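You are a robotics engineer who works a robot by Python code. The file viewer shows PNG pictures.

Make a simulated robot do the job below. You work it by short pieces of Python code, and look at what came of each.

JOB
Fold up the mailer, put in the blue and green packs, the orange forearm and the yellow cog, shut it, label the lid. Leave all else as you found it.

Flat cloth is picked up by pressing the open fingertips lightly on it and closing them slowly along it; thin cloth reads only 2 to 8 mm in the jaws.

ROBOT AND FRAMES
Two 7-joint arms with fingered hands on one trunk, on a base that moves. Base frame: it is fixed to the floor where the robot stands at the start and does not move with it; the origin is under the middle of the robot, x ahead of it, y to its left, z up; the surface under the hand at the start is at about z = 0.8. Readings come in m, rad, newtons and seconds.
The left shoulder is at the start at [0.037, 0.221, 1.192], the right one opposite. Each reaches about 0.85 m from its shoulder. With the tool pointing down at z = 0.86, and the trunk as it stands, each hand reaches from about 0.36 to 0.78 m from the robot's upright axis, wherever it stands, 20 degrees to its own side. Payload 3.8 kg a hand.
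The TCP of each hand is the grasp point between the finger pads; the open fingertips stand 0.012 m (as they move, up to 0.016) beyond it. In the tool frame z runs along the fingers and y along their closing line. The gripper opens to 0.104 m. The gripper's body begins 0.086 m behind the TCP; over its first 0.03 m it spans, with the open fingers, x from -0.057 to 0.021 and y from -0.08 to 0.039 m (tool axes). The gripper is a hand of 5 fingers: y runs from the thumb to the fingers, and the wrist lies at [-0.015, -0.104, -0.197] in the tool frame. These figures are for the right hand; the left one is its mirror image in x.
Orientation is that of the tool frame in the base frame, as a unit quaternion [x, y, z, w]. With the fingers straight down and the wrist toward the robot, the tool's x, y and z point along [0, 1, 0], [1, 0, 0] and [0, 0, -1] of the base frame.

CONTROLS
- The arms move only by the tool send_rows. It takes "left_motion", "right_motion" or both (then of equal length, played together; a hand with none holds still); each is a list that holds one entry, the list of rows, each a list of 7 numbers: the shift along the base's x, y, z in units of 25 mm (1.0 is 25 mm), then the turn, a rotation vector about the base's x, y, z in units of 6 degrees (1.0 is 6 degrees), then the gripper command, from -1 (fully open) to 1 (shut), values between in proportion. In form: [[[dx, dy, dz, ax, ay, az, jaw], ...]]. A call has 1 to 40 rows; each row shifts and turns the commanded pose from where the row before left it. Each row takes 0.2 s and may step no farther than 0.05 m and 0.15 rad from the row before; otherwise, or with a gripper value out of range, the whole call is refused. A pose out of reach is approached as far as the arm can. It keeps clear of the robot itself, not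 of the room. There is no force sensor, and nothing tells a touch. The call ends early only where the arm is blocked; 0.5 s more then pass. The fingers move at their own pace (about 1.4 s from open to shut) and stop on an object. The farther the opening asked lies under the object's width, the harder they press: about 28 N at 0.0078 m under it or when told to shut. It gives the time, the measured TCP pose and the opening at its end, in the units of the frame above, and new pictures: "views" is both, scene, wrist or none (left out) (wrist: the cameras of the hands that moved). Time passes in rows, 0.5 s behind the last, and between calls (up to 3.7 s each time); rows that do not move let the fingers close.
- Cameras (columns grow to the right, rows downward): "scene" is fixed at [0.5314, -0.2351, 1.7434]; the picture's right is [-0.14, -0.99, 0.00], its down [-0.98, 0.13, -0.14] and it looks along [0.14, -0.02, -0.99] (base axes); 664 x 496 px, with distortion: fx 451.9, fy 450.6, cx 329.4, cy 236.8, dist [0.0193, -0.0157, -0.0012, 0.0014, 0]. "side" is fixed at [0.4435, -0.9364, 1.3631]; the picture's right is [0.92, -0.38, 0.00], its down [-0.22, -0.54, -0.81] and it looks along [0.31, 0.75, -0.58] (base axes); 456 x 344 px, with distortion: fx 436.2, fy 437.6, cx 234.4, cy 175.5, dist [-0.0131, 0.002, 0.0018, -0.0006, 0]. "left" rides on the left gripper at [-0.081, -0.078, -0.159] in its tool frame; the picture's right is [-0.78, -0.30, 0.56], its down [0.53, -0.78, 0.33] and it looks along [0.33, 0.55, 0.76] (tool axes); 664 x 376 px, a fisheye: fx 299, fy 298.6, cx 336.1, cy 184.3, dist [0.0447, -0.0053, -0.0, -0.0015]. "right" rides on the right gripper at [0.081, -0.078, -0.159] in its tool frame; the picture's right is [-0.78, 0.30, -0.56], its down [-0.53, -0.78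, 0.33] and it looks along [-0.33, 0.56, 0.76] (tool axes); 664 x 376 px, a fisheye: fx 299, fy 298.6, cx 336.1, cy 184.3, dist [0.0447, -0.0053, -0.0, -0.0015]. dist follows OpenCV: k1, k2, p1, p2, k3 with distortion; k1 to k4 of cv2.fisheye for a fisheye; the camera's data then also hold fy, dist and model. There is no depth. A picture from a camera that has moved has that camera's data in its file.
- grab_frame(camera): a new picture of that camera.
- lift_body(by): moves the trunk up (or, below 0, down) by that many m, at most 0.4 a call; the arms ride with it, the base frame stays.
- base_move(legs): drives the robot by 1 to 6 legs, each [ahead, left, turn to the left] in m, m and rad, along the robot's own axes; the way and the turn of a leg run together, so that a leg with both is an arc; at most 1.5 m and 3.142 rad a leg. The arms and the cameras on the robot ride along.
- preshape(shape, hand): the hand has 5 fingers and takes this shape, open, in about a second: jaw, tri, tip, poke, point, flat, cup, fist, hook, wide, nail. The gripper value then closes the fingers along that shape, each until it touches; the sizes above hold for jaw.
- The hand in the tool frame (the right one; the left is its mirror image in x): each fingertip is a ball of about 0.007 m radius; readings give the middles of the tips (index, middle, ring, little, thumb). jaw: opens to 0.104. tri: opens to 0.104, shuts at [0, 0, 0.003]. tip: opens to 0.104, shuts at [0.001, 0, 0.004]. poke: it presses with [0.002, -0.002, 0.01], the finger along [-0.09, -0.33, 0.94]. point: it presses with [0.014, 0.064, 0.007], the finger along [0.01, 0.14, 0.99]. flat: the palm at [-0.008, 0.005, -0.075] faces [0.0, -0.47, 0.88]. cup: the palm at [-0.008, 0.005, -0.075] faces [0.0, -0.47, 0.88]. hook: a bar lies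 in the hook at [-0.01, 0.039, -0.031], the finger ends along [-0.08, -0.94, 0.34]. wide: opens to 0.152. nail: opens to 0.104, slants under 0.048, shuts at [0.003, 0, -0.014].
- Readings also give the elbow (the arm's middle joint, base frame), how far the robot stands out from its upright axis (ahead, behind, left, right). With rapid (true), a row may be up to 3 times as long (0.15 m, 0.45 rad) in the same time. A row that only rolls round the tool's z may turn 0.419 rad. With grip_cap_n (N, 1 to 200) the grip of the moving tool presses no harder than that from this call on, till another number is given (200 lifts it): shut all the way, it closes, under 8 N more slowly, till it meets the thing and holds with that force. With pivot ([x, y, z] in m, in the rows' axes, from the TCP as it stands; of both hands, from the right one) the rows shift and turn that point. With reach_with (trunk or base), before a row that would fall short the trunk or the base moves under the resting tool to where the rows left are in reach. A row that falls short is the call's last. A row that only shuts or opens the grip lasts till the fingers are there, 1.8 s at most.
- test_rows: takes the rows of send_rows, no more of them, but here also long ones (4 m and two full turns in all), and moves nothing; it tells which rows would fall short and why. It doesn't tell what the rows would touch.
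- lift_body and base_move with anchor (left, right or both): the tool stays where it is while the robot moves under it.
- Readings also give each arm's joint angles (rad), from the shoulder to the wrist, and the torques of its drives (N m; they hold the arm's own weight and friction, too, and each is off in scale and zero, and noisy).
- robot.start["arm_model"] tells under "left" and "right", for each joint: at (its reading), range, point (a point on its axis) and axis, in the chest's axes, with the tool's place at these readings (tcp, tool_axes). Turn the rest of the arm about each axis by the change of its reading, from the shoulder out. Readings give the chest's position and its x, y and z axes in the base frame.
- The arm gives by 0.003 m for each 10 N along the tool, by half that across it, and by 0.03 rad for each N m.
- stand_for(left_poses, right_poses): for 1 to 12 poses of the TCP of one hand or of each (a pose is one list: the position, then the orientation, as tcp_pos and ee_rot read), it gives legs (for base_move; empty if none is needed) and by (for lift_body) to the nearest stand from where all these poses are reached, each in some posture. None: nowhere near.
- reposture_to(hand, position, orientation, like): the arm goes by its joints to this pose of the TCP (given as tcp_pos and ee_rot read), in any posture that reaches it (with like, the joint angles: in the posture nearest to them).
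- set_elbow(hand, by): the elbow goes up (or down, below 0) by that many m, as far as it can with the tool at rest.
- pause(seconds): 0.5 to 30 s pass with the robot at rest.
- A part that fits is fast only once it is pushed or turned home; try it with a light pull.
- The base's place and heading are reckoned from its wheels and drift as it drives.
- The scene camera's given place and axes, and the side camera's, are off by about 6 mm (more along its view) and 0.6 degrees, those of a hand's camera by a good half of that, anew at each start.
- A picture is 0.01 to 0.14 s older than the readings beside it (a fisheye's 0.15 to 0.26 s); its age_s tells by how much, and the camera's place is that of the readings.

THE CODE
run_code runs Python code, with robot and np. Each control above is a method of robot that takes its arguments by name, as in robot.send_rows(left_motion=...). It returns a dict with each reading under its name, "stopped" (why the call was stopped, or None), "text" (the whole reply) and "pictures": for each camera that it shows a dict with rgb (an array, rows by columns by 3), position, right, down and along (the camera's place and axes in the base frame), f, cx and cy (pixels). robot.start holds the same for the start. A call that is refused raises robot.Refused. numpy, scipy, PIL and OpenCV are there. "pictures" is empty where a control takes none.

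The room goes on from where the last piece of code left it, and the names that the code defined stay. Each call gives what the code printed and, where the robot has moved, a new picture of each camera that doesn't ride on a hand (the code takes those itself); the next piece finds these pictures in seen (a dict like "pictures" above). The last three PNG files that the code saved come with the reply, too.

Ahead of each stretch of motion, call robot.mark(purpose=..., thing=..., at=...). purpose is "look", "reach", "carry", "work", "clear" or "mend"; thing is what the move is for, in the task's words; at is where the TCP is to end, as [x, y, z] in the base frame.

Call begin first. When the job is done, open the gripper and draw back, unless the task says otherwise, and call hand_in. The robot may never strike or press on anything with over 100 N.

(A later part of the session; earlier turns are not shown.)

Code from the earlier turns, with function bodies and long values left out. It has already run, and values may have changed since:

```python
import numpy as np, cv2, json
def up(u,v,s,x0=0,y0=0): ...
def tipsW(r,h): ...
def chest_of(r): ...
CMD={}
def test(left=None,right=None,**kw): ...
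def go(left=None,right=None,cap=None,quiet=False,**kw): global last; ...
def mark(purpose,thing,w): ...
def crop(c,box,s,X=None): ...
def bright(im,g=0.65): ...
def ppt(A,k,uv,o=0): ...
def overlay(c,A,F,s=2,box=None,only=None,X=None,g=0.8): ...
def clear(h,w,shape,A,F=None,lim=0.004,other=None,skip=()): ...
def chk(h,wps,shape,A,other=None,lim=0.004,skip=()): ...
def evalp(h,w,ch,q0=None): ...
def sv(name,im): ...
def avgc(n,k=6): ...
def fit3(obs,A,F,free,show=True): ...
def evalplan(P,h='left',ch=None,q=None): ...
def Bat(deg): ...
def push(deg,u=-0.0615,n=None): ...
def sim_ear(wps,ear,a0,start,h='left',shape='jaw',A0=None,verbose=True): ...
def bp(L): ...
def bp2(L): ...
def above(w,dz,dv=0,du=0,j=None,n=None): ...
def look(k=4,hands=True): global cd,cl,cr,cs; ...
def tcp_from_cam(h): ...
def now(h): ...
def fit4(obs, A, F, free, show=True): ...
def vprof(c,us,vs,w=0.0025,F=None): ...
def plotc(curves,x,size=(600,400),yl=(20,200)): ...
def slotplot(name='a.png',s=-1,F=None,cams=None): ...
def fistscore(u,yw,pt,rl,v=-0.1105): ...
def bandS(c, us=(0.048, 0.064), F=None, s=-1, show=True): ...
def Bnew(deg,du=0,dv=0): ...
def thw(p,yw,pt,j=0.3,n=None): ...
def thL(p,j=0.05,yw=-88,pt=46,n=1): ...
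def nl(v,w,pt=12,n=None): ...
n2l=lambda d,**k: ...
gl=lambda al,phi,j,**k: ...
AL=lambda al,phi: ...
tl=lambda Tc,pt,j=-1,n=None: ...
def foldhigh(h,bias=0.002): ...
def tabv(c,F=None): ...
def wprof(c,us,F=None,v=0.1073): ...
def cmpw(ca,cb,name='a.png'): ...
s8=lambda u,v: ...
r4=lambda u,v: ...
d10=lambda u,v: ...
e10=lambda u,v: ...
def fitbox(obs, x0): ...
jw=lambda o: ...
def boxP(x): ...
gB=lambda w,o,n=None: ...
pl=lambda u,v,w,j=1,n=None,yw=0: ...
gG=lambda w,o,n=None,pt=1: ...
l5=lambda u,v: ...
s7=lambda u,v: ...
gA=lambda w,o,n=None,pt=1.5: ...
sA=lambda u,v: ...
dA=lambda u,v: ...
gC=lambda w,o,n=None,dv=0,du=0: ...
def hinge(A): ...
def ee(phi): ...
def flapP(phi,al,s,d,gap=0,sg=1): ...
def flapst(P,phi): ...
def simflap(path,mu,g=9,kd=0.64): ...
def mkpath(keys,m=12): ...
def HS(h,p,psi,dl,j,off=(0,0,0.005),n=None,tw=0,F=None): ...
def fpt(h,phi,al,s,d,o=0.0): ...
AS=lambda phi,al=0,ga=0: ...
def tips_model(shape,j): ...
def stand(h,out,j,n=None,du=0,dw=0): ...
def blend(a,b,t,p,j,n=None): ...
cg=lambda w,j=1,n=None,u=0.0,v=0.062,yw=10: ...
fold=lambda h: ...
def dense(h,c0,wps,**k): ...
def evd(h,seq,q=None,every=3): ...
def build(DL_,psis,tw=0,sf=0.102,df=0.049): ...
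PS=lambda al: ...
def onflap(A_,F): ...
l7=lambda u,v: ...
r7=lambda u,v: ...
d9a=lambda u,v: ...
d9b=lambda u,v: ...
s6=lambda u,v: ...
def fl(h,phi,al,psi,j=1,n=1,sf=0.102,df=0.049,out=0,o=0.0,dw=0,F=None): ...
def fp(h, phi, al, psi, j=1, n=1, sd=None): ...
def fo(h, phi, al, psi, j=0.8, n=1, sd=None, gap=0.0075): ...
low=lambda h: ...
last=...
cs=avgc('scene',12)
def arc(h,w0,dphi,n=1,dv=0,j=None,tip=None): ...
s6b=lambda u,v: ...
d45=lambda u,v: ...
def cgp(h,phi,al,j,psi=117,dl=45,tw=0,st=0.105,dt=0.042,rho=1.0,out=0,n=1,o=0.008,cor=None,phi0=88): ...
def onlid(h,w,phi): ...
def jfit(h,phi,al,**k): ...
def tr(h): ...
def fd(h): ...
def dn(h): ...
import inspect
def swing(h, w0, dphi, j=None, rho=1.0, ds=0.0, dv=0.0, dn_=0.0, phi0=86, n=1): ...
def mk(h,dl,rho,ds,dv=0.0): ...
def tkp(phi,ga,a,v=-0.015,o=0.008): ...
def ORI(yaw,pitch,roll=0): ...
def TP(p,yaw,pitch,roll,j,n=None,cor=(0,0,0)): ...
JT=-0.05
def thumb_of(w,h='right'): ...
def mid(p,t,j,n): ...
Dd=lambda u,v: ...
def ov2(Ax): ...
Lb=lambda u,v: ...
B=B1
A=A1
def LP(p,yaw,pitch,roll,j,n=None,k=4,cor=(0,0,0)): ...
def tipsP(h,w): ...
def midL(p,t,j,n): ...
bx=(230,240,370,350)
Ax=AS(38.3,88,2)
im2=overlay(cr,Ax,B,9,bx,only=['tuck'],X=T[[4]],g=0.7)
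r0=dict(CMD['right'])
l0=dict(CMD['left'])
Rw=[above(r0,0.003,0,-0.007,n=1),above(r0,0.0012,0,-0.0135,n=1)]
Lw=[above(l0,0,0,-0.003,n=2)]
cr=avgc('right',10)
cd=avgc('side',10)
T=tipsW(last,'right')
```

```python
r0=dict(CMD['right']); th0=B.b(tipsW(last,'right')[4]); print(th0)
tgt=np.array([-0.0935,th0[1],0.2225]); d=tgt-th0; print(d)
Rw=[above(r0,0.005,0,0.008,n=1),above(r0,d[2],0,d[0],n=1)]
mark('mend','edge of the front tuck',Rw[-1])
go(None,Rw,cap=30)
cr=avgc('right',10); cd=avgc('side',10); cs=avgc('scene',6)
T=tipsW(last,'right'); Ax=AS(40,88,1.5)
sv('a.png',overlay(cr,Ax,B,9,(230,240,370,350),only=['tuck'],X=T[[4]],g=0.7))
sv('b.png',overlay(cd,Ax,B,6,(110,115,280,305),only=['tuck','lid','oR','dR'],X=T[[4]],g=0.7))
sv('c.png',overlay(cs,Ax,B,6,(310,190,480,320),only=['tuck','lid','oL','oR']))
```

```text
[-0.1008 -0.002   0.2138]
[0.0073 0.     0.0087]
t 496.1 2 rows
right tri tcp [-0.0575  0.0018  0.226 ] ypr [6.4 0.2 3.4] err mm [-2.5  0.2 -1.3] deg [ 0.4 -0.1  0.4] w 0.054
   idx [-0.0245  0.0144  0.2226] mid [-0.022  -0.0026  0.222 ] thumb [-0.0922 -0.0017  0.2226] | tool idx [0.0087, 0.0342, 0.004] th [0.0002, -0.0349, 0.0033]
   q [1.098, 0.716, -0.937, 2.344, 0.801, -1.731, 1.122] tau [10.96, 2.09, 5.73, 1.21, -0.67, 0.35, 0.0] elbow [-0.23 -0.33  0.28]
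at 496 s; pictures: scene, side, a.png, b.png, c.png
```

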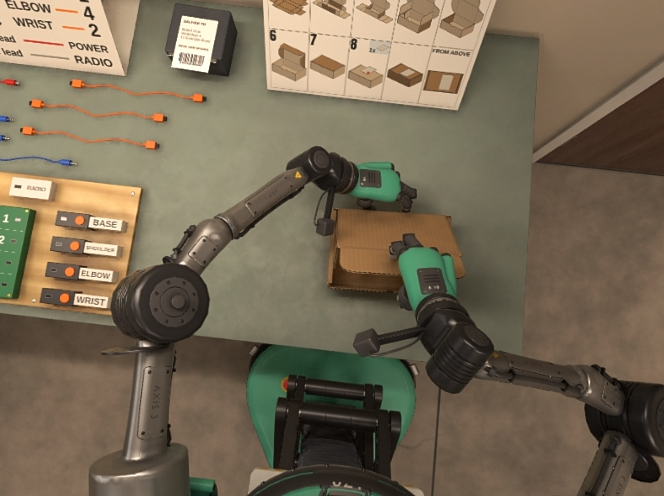

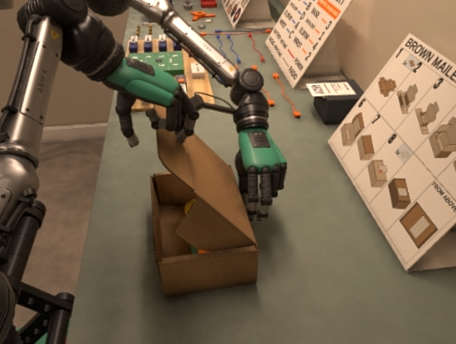

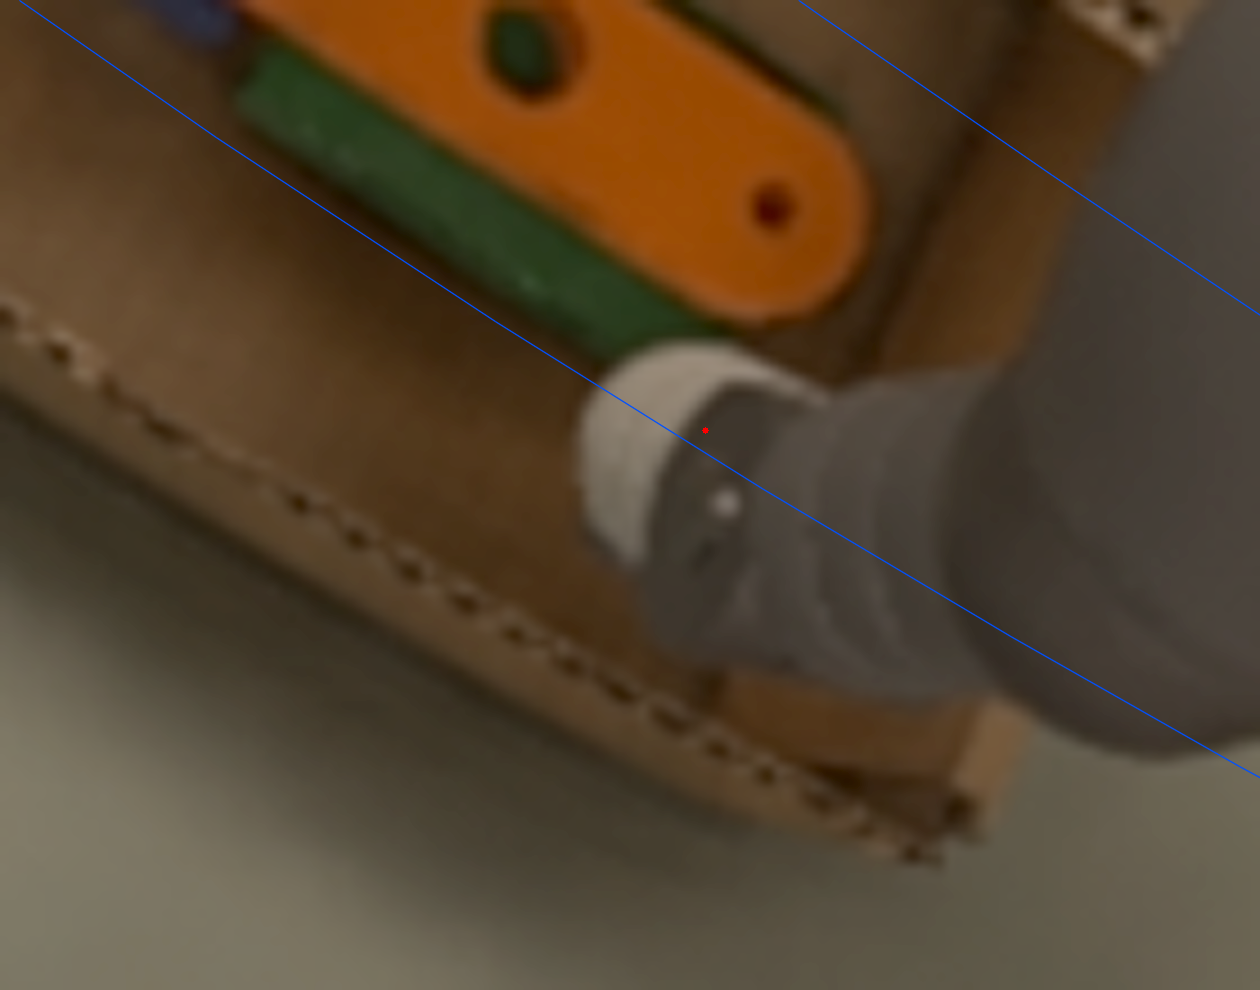

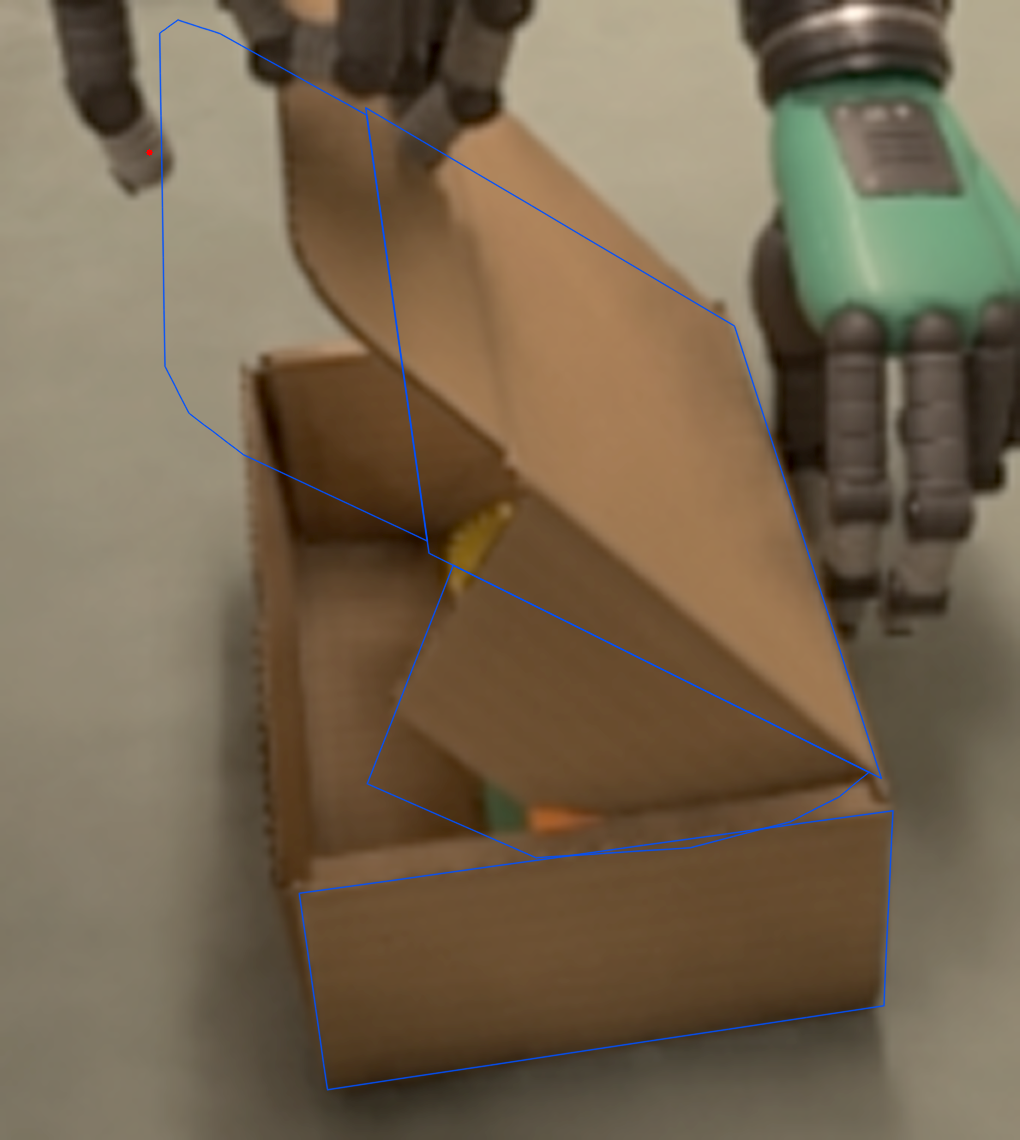

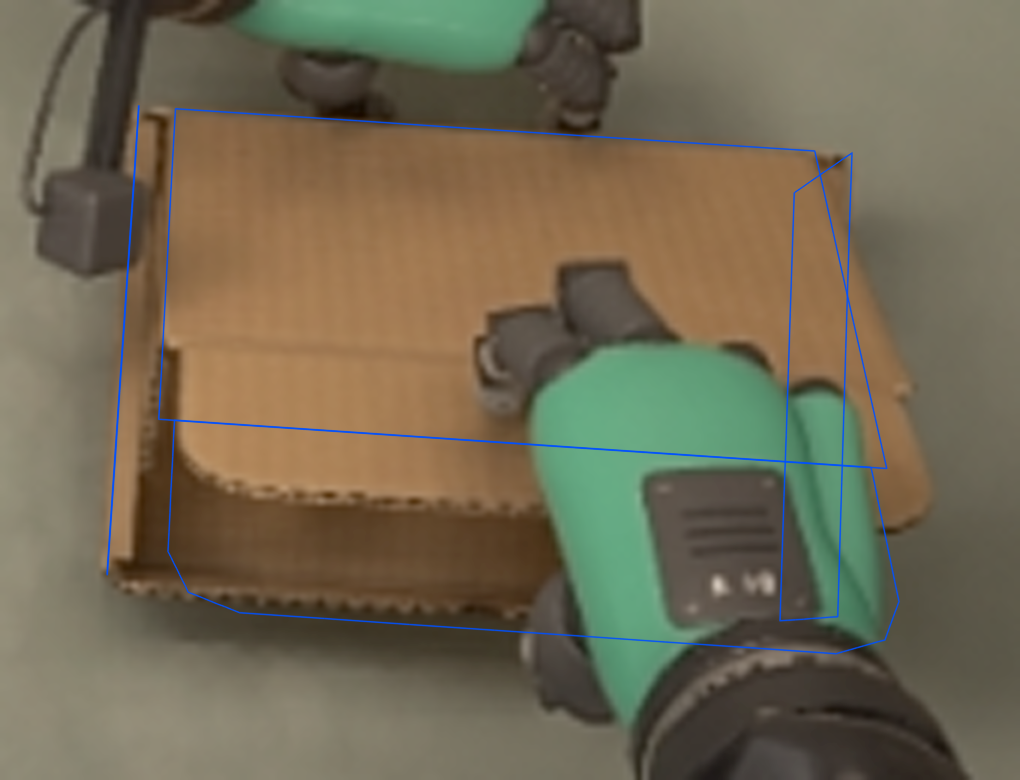

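```python
cr=avgc('right',6); cl=avgc('left',6)
Sb=lambda u,v:up(u,v,6,310,190); Db=lambda u,v:up(u,v,6,110,115)
obs=[(cs,'lid',(0.293,0.1045),Sb(161,346)),(cs,'lid',(0.293,-0.1045),Sb(912,393)),(cs,'tuck',(0.363,0.07),Sb(275,494)),
(cs,'oL',(-0.0755,0.191),Sb(105,568)),(cs,'oL',(0.0755,0.191),Sb(136,113)),(cs,'oR',(0.0755,-0.191),Sb(849,160)),(cs,'front',(-0.149,0.1125),Sb(117,585)),(cs,'lid',(0.148,0.1045),Sb(170,113)),
(cd,'oR',(0.0755,-0.191),Db(892,810)),(cd,'oR',(0.0755,-0.1165),Db(880,1005)),(cd,'oR',(-0.0755,-0.191),Db(304,890)),(cd,'oR',(-0.0755,-0.1165),Db(330,1088)),(cd,'dR',(0.2645,-0.17),Db(386,705)),(cd,'lid',(0.293,-0.1045),Db(505,468)),(cd,'front',(-0.149,0.1125),Db(245,365)),(cd,'front',(-0.149,-0.1125),Db(280,885))]
A1,B1=fit3(obs,dict(A,lid=38,tuck=1),B,['lid','dR','front','back','tuck'])
print(B.b(np.r_[B1.cen,0.799]), 'phi',180-A1['back']-A1['lid'],hinge(A1))
o=['lid','dL','dR','oL','oR','tuck','front']
sv('a.png',overlay(cr,A1,B1,3,(100,30,430,376),g=0.7,only=o)); sv('b.png',overlay(cl,A1,B1,2,None,g=0.7,only=o))
for h in ('left','right'):
    T=B1.b(tipsW(last,h)); e1,e2=ee(180-A1['back']-A1['lid']); q=T[:,[0,2]]-hinge(A1); print(h,np.c_[q@e1,T[:,1],q@e2][[0,1,4]].round(4).tolist(),T[[0,1,4]].round(4).tolist())
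```

```text
cen [ 0.6112 -0.3638] yaw -11.36 {'lid': 38.4, 'dR': 86.0, 'front': 85.1, 'back': 89.8, 'tuck': 0.4} res [ 0.1 -0.2 -0.9 -0.1  2.2  0.2 -0.   0.2 -0.2 -0.9 -0.2 -1.2 -0.1 -0.1  0.2  0.3 -0.2 -0.5  0.3 -0.5 -1.   0.2 -0.6 -0.1 -0.3  0.1  0.4  0.4 -0.1 -0.6 -0.3
 -0.7]
[-0.0005  0.0008  0.    ] phi 51.74751582962247 [0.0739 0.0755]
left [[-0.0164, -0.0248, -0.0016], [-0.029, -0.0234, -0.0132], [-0.0308, 0.0347, 0.0074]] [[0.0853, -0.0248, 0.0636], [0.1022, -0.0234, 0.061], [0.0872, 0.0347, 0.0468]]
right [[0.176, 0.0137, -0.0143], [0.174, -0.0034, -0.0158], [0.218, -0.0022, 0.039]] [[-0.0239, 0.0137, 0.2226], [-0.0215, -0.0034, 0.222], [-0.0917, -0.0022, 0.2226]]
at 496 s; pictures: a.png, b.png
```

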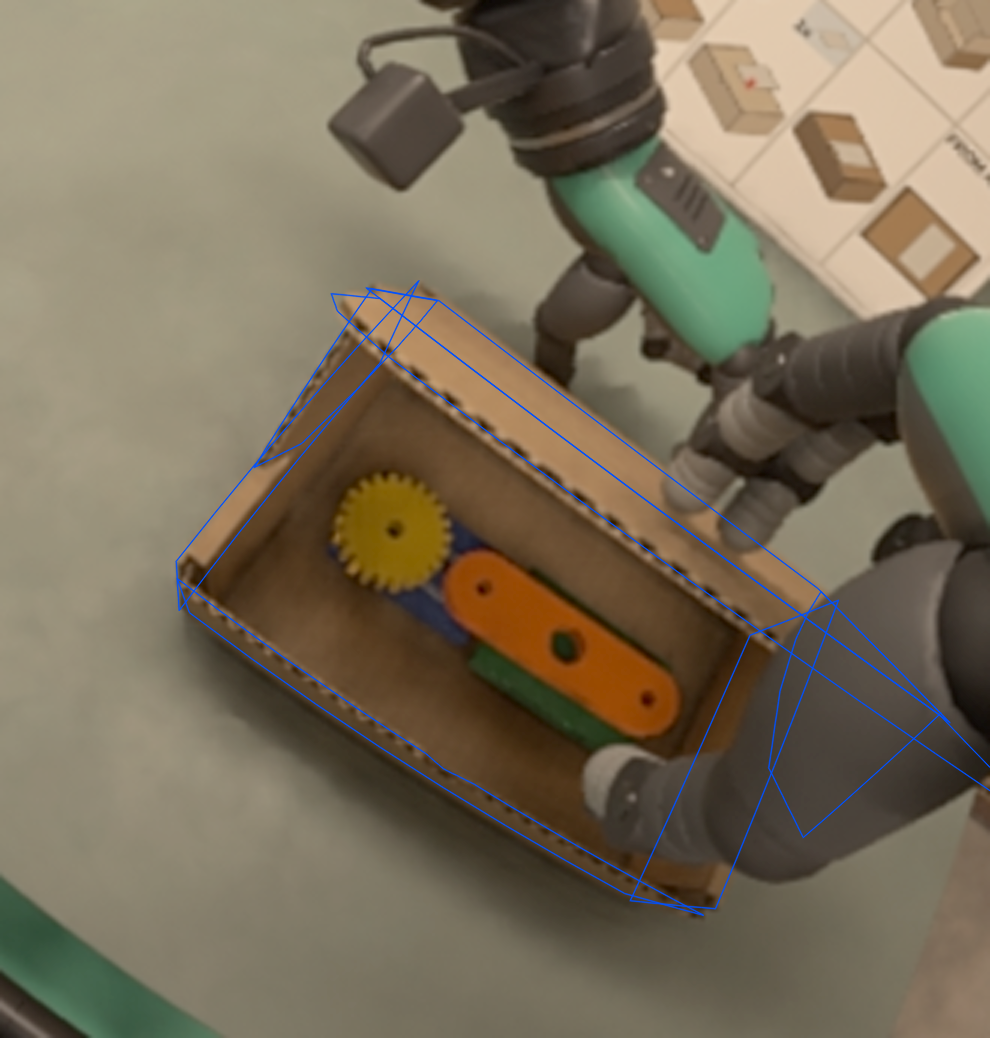

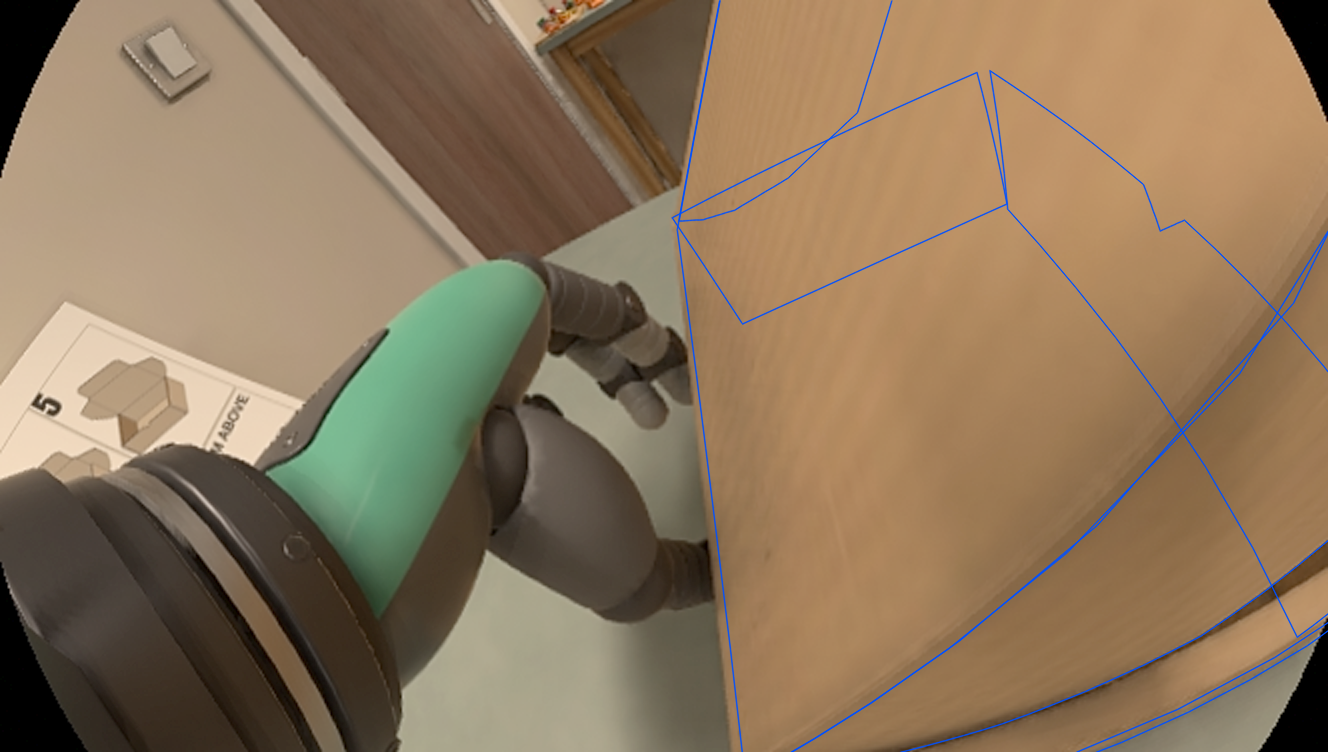

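```python
B=B1; A=dict(A1); HG=hinge(A)
def IP(p,yaw,pitch,roll,j,n=None,cor=(0,0,0)):
    Rm=ORI(yaw,pitch,roll); th=tips_model('tri',j)[0]
    return dict(p=B.w(np.array(p)+cor)-Rm@th,R=Rm,j=j,n=n,off=th)
VI=0.012; CT=np.array([0.0015,0,0.001])
HP=[(51.7,0,0.055,0.012,1),(44,3,0.054,0.0088,2),(35,3.5,0.0527,0.0088,3),(26,3.5,0.0514,0.0088,4),(17,3.5,0.050,0.0088,5),(8,3.5,0.0488,0.0088,6),(1.5,10,0.0475,0.0088,8),(2.2,27,0.046,0.0088,12),(3.5,44,0.0445,0.0088,16),(5.3,60,0.043,0.0088,20)]
HP2=[(12,72,0.043,0.0088,23),(20,83,0.043,0.0088,26),(28,89,0.043,0.0088,28),(33,96,0.043,0.0088,30),(33,104,0.042,0.0088,31),(27,104,0.041,0.0088,33),(20,103,0.040,0.0088,35)]
mkH=lambda L_: [IP(tkp(ph,g,a,VI,o),6,pt,3,JT,n=1,cor=CT) for ph,g,a,o,pt in L_]
HW=mkH(HP); HW2=mkH(HP2)
ch=chest_of(last); q=None
for (ph,g,a,o,pt),w in zip(HP+HP2,HW+HW2):
    e=evalp('right',w,ch,q); q=e[3]
    print(ph,g,f'e{e[0]*1000:.0f} m{e[1]:.2f} j{e[2]}',tipsP('right',w)[[0,4]].round(3).tolist(),clear('right',w,'tri',AS(ph,88,g),other=(CMD['left'],'tri')))
test(None,HW+HW2)
```

```text
51.7 0 e0 m0.12 j3 [[-0.039, 0.012, 0.241], [-0.107, -0.004, 0.241]] []
44 3 e4 m0.03 j3 [[-0.064, 0.012, 0.219], [-0.132, -0.004, 0.218]] ['tuck:idxT 2']
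35 3.5 e23 m0.03 j3 [[-0.084, 0.012, 0.195], [-0.152, -0.004, 0.193]] ['tuck:idxT 2']
26 3.5 e35 m0.03 j3 [[-0.099, 0.012, 0.168], [-0.167, -0.004, 0.165]] ['tuck:midT 2']
17 3.5 e41 m0.03 j3 [[-0.11, 0.012, 0.139], [-0.178, -0.004, 0.135]] ['tuck:midT 2']
8 3.5 e38 m0.03 j3 [[-0.116, 0.012, 0.109], [-0.184, -0.004, 0.104]] ['tuck:midT 1']
1.5 10 e29 m0.03 j3 [[-0.118, 0.012, 0.082], [-0.185, -0.004, 0.074]] ['tuck:midT 0']
2.2 27 e22 m0.03 j3 [[-0.115, 0.012, 0.071], [-0.182, -0.004, 0.058]] ['tuck:midT -1']
3.5 44 e12 m0.03 j3 [[-0.109, 0.012, 0.063], [-0.175, -0.004, 0.046]] ['tuck:midT -2']
5.3 60 e2 m0.03 j3 [[-0.101, 0.012, 0.06], [-0.165, -0.003, 0.038]] ['front:midM 4', 'tuck:midT -2']
12 72 e5 m0.03 j3 [[-0.096, 0.012, 0.074], [-0.159, -0.003, 0.048]] ['front:midT 3', 'tuck:midT -2']
20 83 e10 m0.03 j3 [[-0.088, 0.012, 0.092], [-0.15, -0.003, 0.063]] ['tuck:midT -3']
28 89 e17 m0.03 j3 [[-0.081, 0.012, 0.111], [-0.142, -0.003, 0.08]] ['tuck:midT -2']
33 96 e16 m0.03 j3 [[-0.074, 0.012, 0.121], [-0.133, -0.003, 0.088]] ['tuck:midT -3']
33 104 e10 m0.03 j3 [[-0.068, 0.012, 0.119], [-0.127, -0.003, 0.084]] ['tuck:midM -3']
27 104 e0 m0.04 j3 [[-0.072, 0.012, 0.104], [-0.129, -0.003, 0.068]] ['tuck:midM -5']
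20 103 e0 m0.09 j3 [[-0.074, 0.012, 0.088], [-0.131, -0.003, 0.049]] ['tuck:midM -6']
17 rows: right hand would fall short: row 3, 4, 5, 6, 7, 8, 9, 10, 11, 16, 17 (row 3: joint 4 at its end (1 is at the shoulder); short by 0.03 m and 0.017 rad; another posture of the arm reaches the last pose; with reach_with the robot looks for a place from which the rows are in reach)
right fingertips at the last pose, as now bent (base frame): [[0.539, -0.336, 0.886], [0.538, -0.353, 0.885], [0.469, -0.367, 0.91], [0.464, -0.378, 0.914], [0.481, -0.34, 0.847]]
at 496 s; pictures: scene, side
```

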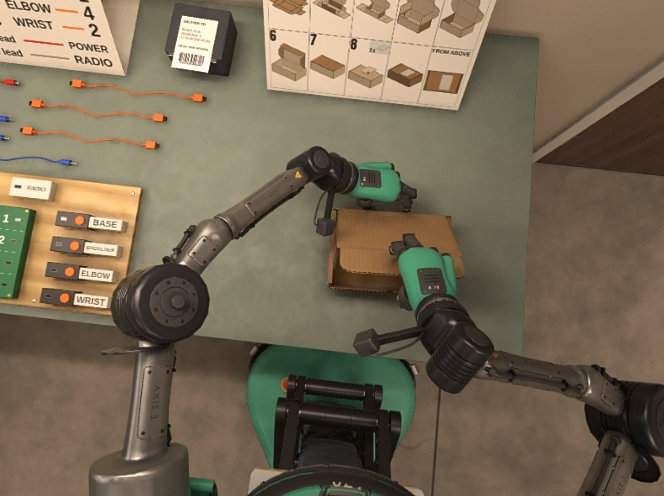

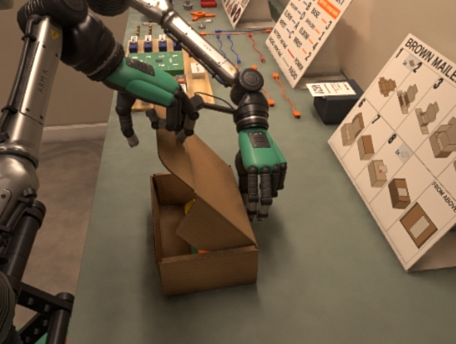

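```python
VT=0.002; CT=np.array([0.003,0,0.001])
HP=[(51.7,0,0.054,0.0125,-10),(44,3,0.053,0.0088,-7),(35,3.5,0.052,0.0088,-3),(26,3.5,0.051,0.0088,1),(17,3.5,0.050,0.0088,5),(8,3.5,0.049,0.0088,10),(1.5,10,0.048,0.0088,17),(2.2,27,0.0465,0.0088,25),(3.5,44,0.045,0.0088,33),(5.3,60,0.044,0.0088,38)]
HP2=[(12,72,0.044,0.0088,37),(20,83,0.044,0.0088,34),(28,89,0.044,0.0088,29),(33,96,0.044,0.0088,25),(33,104,0.043,0.0088,24),(27,104,0.043,0.0088,30),(20,103,0.043,0.0088,37)]
def mkH(L_,yw=12,rl=2,j=JT): return [TP(tkp(ph,g,a,VT,o),yw,pt,rl,j,n=1,cor=CT) for ph,g,a,o,pt in L_]
HW=mkH(HP); HW2=mkH(HP2)
UP=[TP((-0.085,VT,0.250),8,-3,3,JT,n=1),TP((-0.056,VT,0.264),10,-7,2,JT,n=1),TP((-0.038,VT,0.250),12,-10,2,JT,n=1)]
chk('right',UP,'tri',AS(51.7,88,0),other=(CMD['left'],'tri'),lim=0.008)
ch=chest_of(last); q=None
for (ph,g,a,o,pt),w in zip(HP+HP2,HW+HW2):
    e=evalp('right',w,ch,q); q=e[3]
    print(ph,g,f'e{e[0]*1000:.0f} m{e[1]:.2f} j{e[2]}',np.round(q,2),tipsP('right',w)[[4]].round(3).tolist(),onlid('right',w,ph)[0].round(3),clear('right',w,'tri',AS(ph,88,g),other=(CMD['left'],'tri')))
test(None,UP+HW+HW2)
```

```text
51.7 0 e0 m0.31 j5 [ 1.29  0.59 -1.    1.97  1.03 -1.7   0.9 ] [[-0.037, 0.002, 0.24]] [0.147 0.025 0.058] []
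44 3 e0 m0.34 j5 [ 1.23  0.66 -1.02  2.12  0.96 -1.66  0.97] [[-0.062, 0.002, 0.219]] [0.143 0.025 0.047] ['tuck:thT 2']
35 3.5 e0 m0.26 j3 [ 1.15  0.73 -1.06  2.26  0.85 -1.61  1.04] [[-0.082, 0.002, 0.194]] [0.139 0.025 0.042] ['tuck:thT 2']
26 3.5 e0 m0.16 j3 [ 1.02  0.77 -1.05  2.36  0.68 -1.57  1.06] [[-0.097, 0.002, 0.168]] [0.135 0.025 0.036] ['tuck:thT 2']
17 3.5 e0 m0.09 j3 [ 0.83  0.79 -1.03  2.42  0.47 -1.52  1.05] [[-0.108, 0.002, 0.139]] [0.131 0.025 0.031] ['tuck:thT 1']
8 3.5 e0 m0.05 j3 [ 0.61  0.8  -0.99  2.46  0.23 -1.43  1.02] [[-0.115, 0.002, 0.109]] [0.128 0.025 0.027] ['tuck:thT 1']
1.5 10 e0 m0.05 j3 [ 0.37  0.81 -0.94  2.47 -0.05 -1.27  1.  ] [[-0.117, 0.002, 0.082]] [0.128 0.024 0.022] ['tuck:thT 0']
2.2 27 e0 m0.05 j3 [ 0.16  0.8  -0.88  2.46 -0.31 -1.1   1.02] [[-0.114, 0.002, 0.071]] [0.128 0.024 0.018] ['tuck:thT -1']
3.5 44 e0 m0.09 j3 [ 0.01  0.78 -0.83  2.42 -0.56 -0.93  1.11] [[-0.108, 0.002, 0.063]] [0.127 0.023 0.016] ['tuck:thT -2']
5.3 60 e0 m0.13 j3 [-0.05  0.76 -0.8   2.38 -0.73 -0.83  1.2 ] [[-0.1, 0.002, 0.059]] [0.123 0.022 0.014] ['tuck:thT -2']
12 72 e0 m0.11 j3 [-0.01  0.76 -0.8   2.41 -0.63 -0.87  1.13] [[-0.095, 0.002, 0.073]] [0.12  0.022 0.013] ['tuck:thT -2']
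20 83 e0 m0.07 j3 [ 0.08  0.75 -0.79  2.44 -0.45 -0.96  1.02] [[-0.087, 0.002, 0.091]] [0.117 0.023 0.013] ['tuck:thT -3']
28 89 e0 m0.05 j3 [ 0.2   0.72 -0.77  2.46 -0.23 -1.1   0.91] [[-0.08, 0.002, 0.11]] [0.116 0.023 0.014] ['tuck:thT -3']
33 96 e0 m0.07 j3 [ 0.32  0.71 -0.78  2.44 -0.08 -1.2   0.88] [[-0.073, 0.002, 0.12]] [0.112 0.024 0.014] ['tuck:thT -3']
33 104 e0 m0.10 j3 [ 0.35  0.7  -0.79  2.42 -0.05 -1.21  0.87] [[-0.067, 0.002, 0.118]] [0.105 0.024 0.014] ['tuck:thT -3']
27 104 e0 m0.09 j3 [ 0.23  0.74 -0.81  2.42 -0.25 -1.06  0.97] [[-0.071, 0.002, 0.102]] [0.104 0.023 0.014] ['tuck:thT -3']
20 103 e0 m0.13 j3 [ 0.08  0.75 -0.79  2.39 -0.53 -0.89  1.09] [[-0.073, 0.002, 0.085]] [0.105 0.022 0.014] ['tuck:thT -3']
20 rows: every row is in reach
right fingertips at the last pose, as now bent (base frame): [[0.594, -0.337, 0.924], [0.594, -0.354, 0.923], [0.526, -0.374, 0.946], [0.522, -0.385, 0.949], [0.538, -0.347, 0.883]]
at 496 s; pictures: scene, side
```

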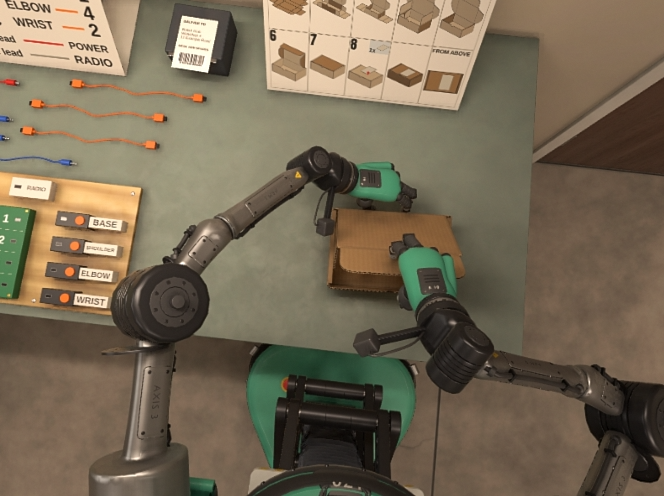

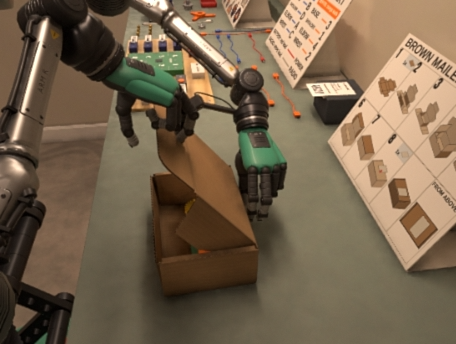

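```python
HW=mkH(HP,20,5); HW2=mkH(HP2,20,5)
UP=[TP((-0.085,VT,0.250),10,-3,3,JT,n=1),TP((-0.056,VT,0.264),14,-7,4,JT,n=1),TP((-0.038,VT,0.251),18,-10,5,JT,n=1)]
ch=chest_of(last); q=None; ok=True
for (ph,g,a,o,pt),w in zip(HP+HP2,HW+HW2):
    e=evalp('right',w,ch,q); q=e[3]; c=[x for x in clear('right',w,'tri',AS(ph,88,g),other=(CMD['left'],'tri'),lim=0.002) if 'thT' not in x]
    print(ph,g,f'e{e[0]*1000:.0f} m{e[1]:.2f}',onlid('right',w,ph)[:,2].round(3),c)
chk('right',UP,'tri',AS(51.7,88,0),other=(CMD['left'],'tri'),lim=0.006)
mark('work','front tuck of the mailer lid',HW[6])
go(None,UP+HW[:7],cap=30)
def look2(Ax,k=5):
    global cr,cd,cs,cl
    cr=avgc('right',k); cd=avgc('side',k); cs=avgc('scene',k); cl=avgc('left',k); T=tipsW(last,'right'); o=['tuck','lid','oR','oL','front']
    sv('a.png',overlay(cr,Ax,B,3.5,(60,30,430,376),only=o,X=T[[4]],g=0.7))
    sv('b.png',overlay(cd,Ax,B,6,(110,130,280,305),only=['tuck','lid','oR','front'],X=T[[4]],g=0.7))
    sv('c.png',overlay(cs,Ax,B,6,(310,190,480,320),only=['tuck','lid','oL','oR']))
look2(AS(1.5,88,10))
```

```text
51.7 0 e0 m0.39 [0.055 0.059] []
44 3 e0 m0.40 [0.045 0.047] []
35 3.5 e0 m0.27 [0.04  0.042] []
26 3.5 e0 m0.17 [0.035 0.036] []
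17 3.5 e0 m0.10 [0.03  0.031] []
8 3.5 e0 m0.06 [0.026 0.026] []
1.5 10 e0 m0.05 [0.022 0.021] []
2.2 27 e0 m0.06 [0.018 0.017] []
3.5 44 e0 m0.10 [0.016 0.015] []
5.3 60 e0 m0.14 [0.014 0.013] []
12 72 e0 m0.11 [0.013 0.013] []
20 83 e0 m0.08 [0.013 0.014] []
28 89 e0 m0.06 [0.013 0.015] []
33 96 e0 m0.08 [0.012 0.015] []
33 104 e0 m0.11 [0.012 0.015] []
27 104 e0 m0.11 [0.013 0.015] []
20 103 e0 m0.14 [0.013 0.015] []
t 498.5 10 rows
right tri tcp [-0.0893  0.0132  0.0939] ypr [21.6 16.9  5.3] err mm [-3.5  0.2 -1.8] deg [0.4 0.3 0.1] w 0.0546
   idx [-0.0607  0.0332  0.1008] mid [-0.054   0.0174  0.0998] thumb [-0.1209  0.0018  0.0804] | tool idx [0.0087, 0.0342, 0.004] th [-0.0002, -0.0361, 0.0032]
   q [0.564, 0.997, -1.091, 2.463, 0.11, -1.03, 1.086] tau [5.75, 6.04, 3.37, 2.52, -0.73, 0.29, -0.09] elbow [-0.35 -0.37  0.24]
at 499 s; pictures: scene, side, a.png, b.png, c.png
```

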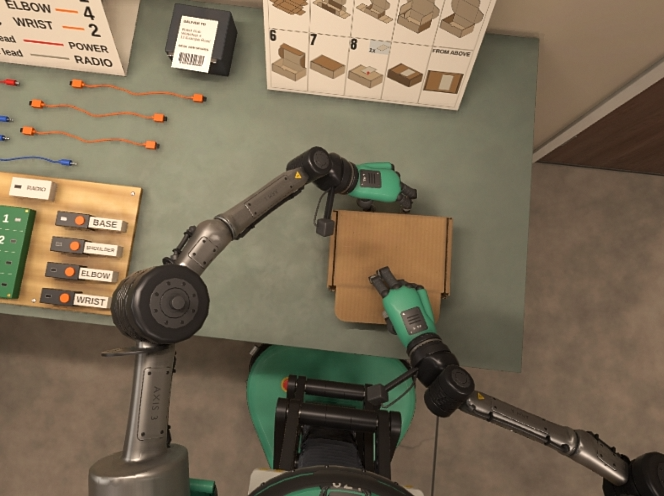

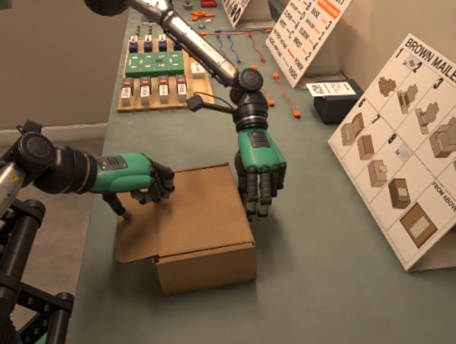

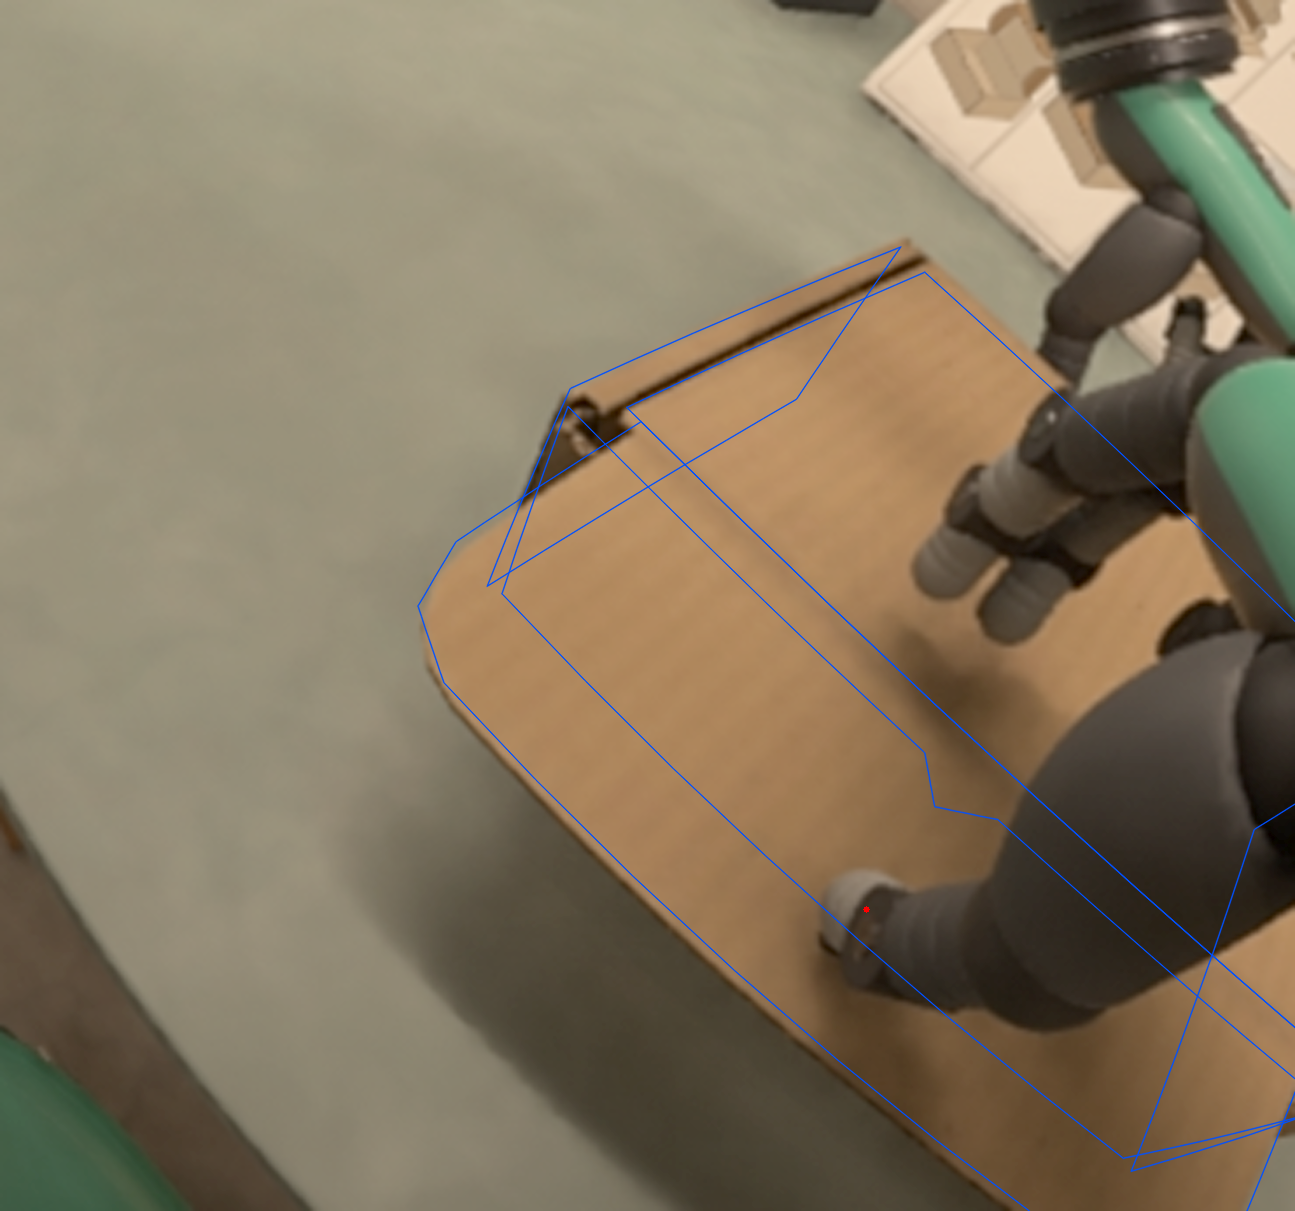

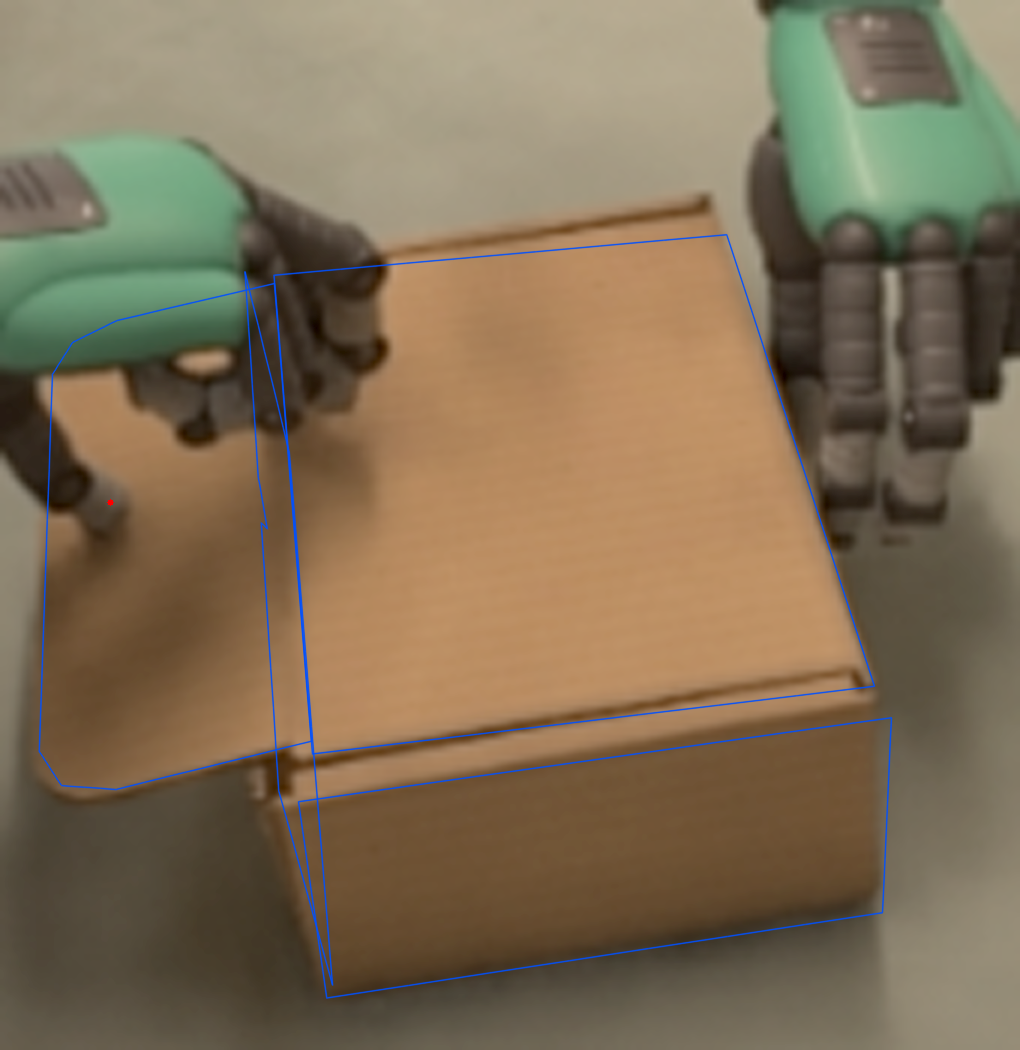

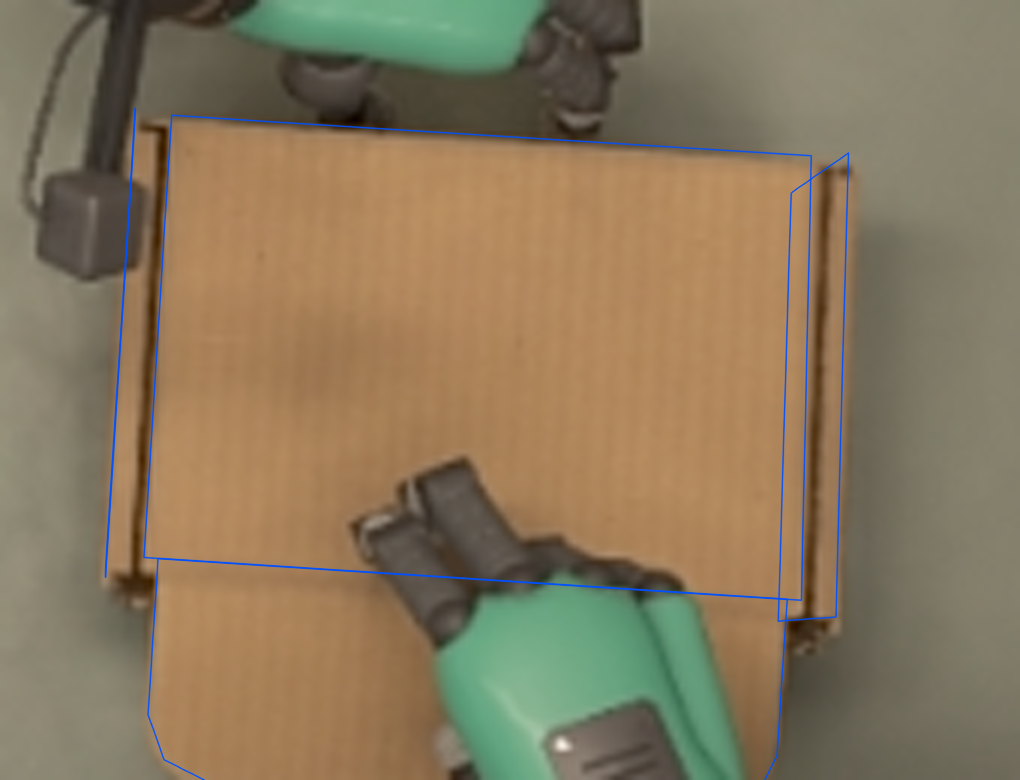

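```python
CT=np.array([0.006,0,0.0015])
HPb=[(1.6,13,0.047,0.0088,19),(2.2,27,0.0465,0.0088,26),(3.5,44,0.045,0.0088,33),(5.3,60,0.044,0.0088,38)]
HWb=mkH(HPb,20,5); l0=dict(CMD['left'])
Lw=[above(l0,0,0,-0.002,n=1),above(l0,-0.003,0,-0.002,n=1),above(l0,-0.006,0,-0.002,n=1),above(l0,-0.006,0,-0.002,n=1)]
mark('work','front tuck of the mailer lid',HWb[-1])
go(Lw,HWb,cap=30)
look2(AS(5.3,88,60))
```

```text
t 499.8 4 rows
left tri tcp [0.0897 0.0053 0.0534] ypr [-84.6  15.1  -8.6] err mm [-0.  -0.3 -0.1] deg [ 0.1 -0.1 -0.1] w 0.046
   idx [ 0.0846 -0.0251  0.0586] mid [ 0.1015 -0.0237  0.056 ] thumb [0.0863 0.0344 0.0419] | tool idx [-0.0086, 0.0298, 0.0039] th [0.0011, -0.0313, 0.0034]
   q [1.653, 0.213, -2.238, 0.977, 0.012, 0.733, 1.627] tau [17.4, 0.03, 5.61, -2.71, 0.49, 0.56, 0.19] elbow [-0.12  0.32  0.37]
right tri tcp [-0.0788  0.0095  0.0842] ypr [23.3 37.4  4.2] err mm [-6.2 -1.1 -0.1] deg [-0.   0.7  0.3] w 0.0548
   idx [-0.0546  0.028   0.1024] mid [-0.0476  0.0123  0.1018] thumb [-0.104   0.0004  0.0598] | tool idx [0.0087, 0.0342, 0.004] th [-0.0002, -0.0361, 0.0032]
   q [0.248, 1.026, -1.037, 2.379, -0.651, -0.724, 1.456] tau [4.89, 5.36, 3.82, 2.64, -0.85, 0.14, -0.08] elbow [-0.41 -0.38  0.23]
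at 500 s; pictures: scene, side, a.png, b.png, c.png
```

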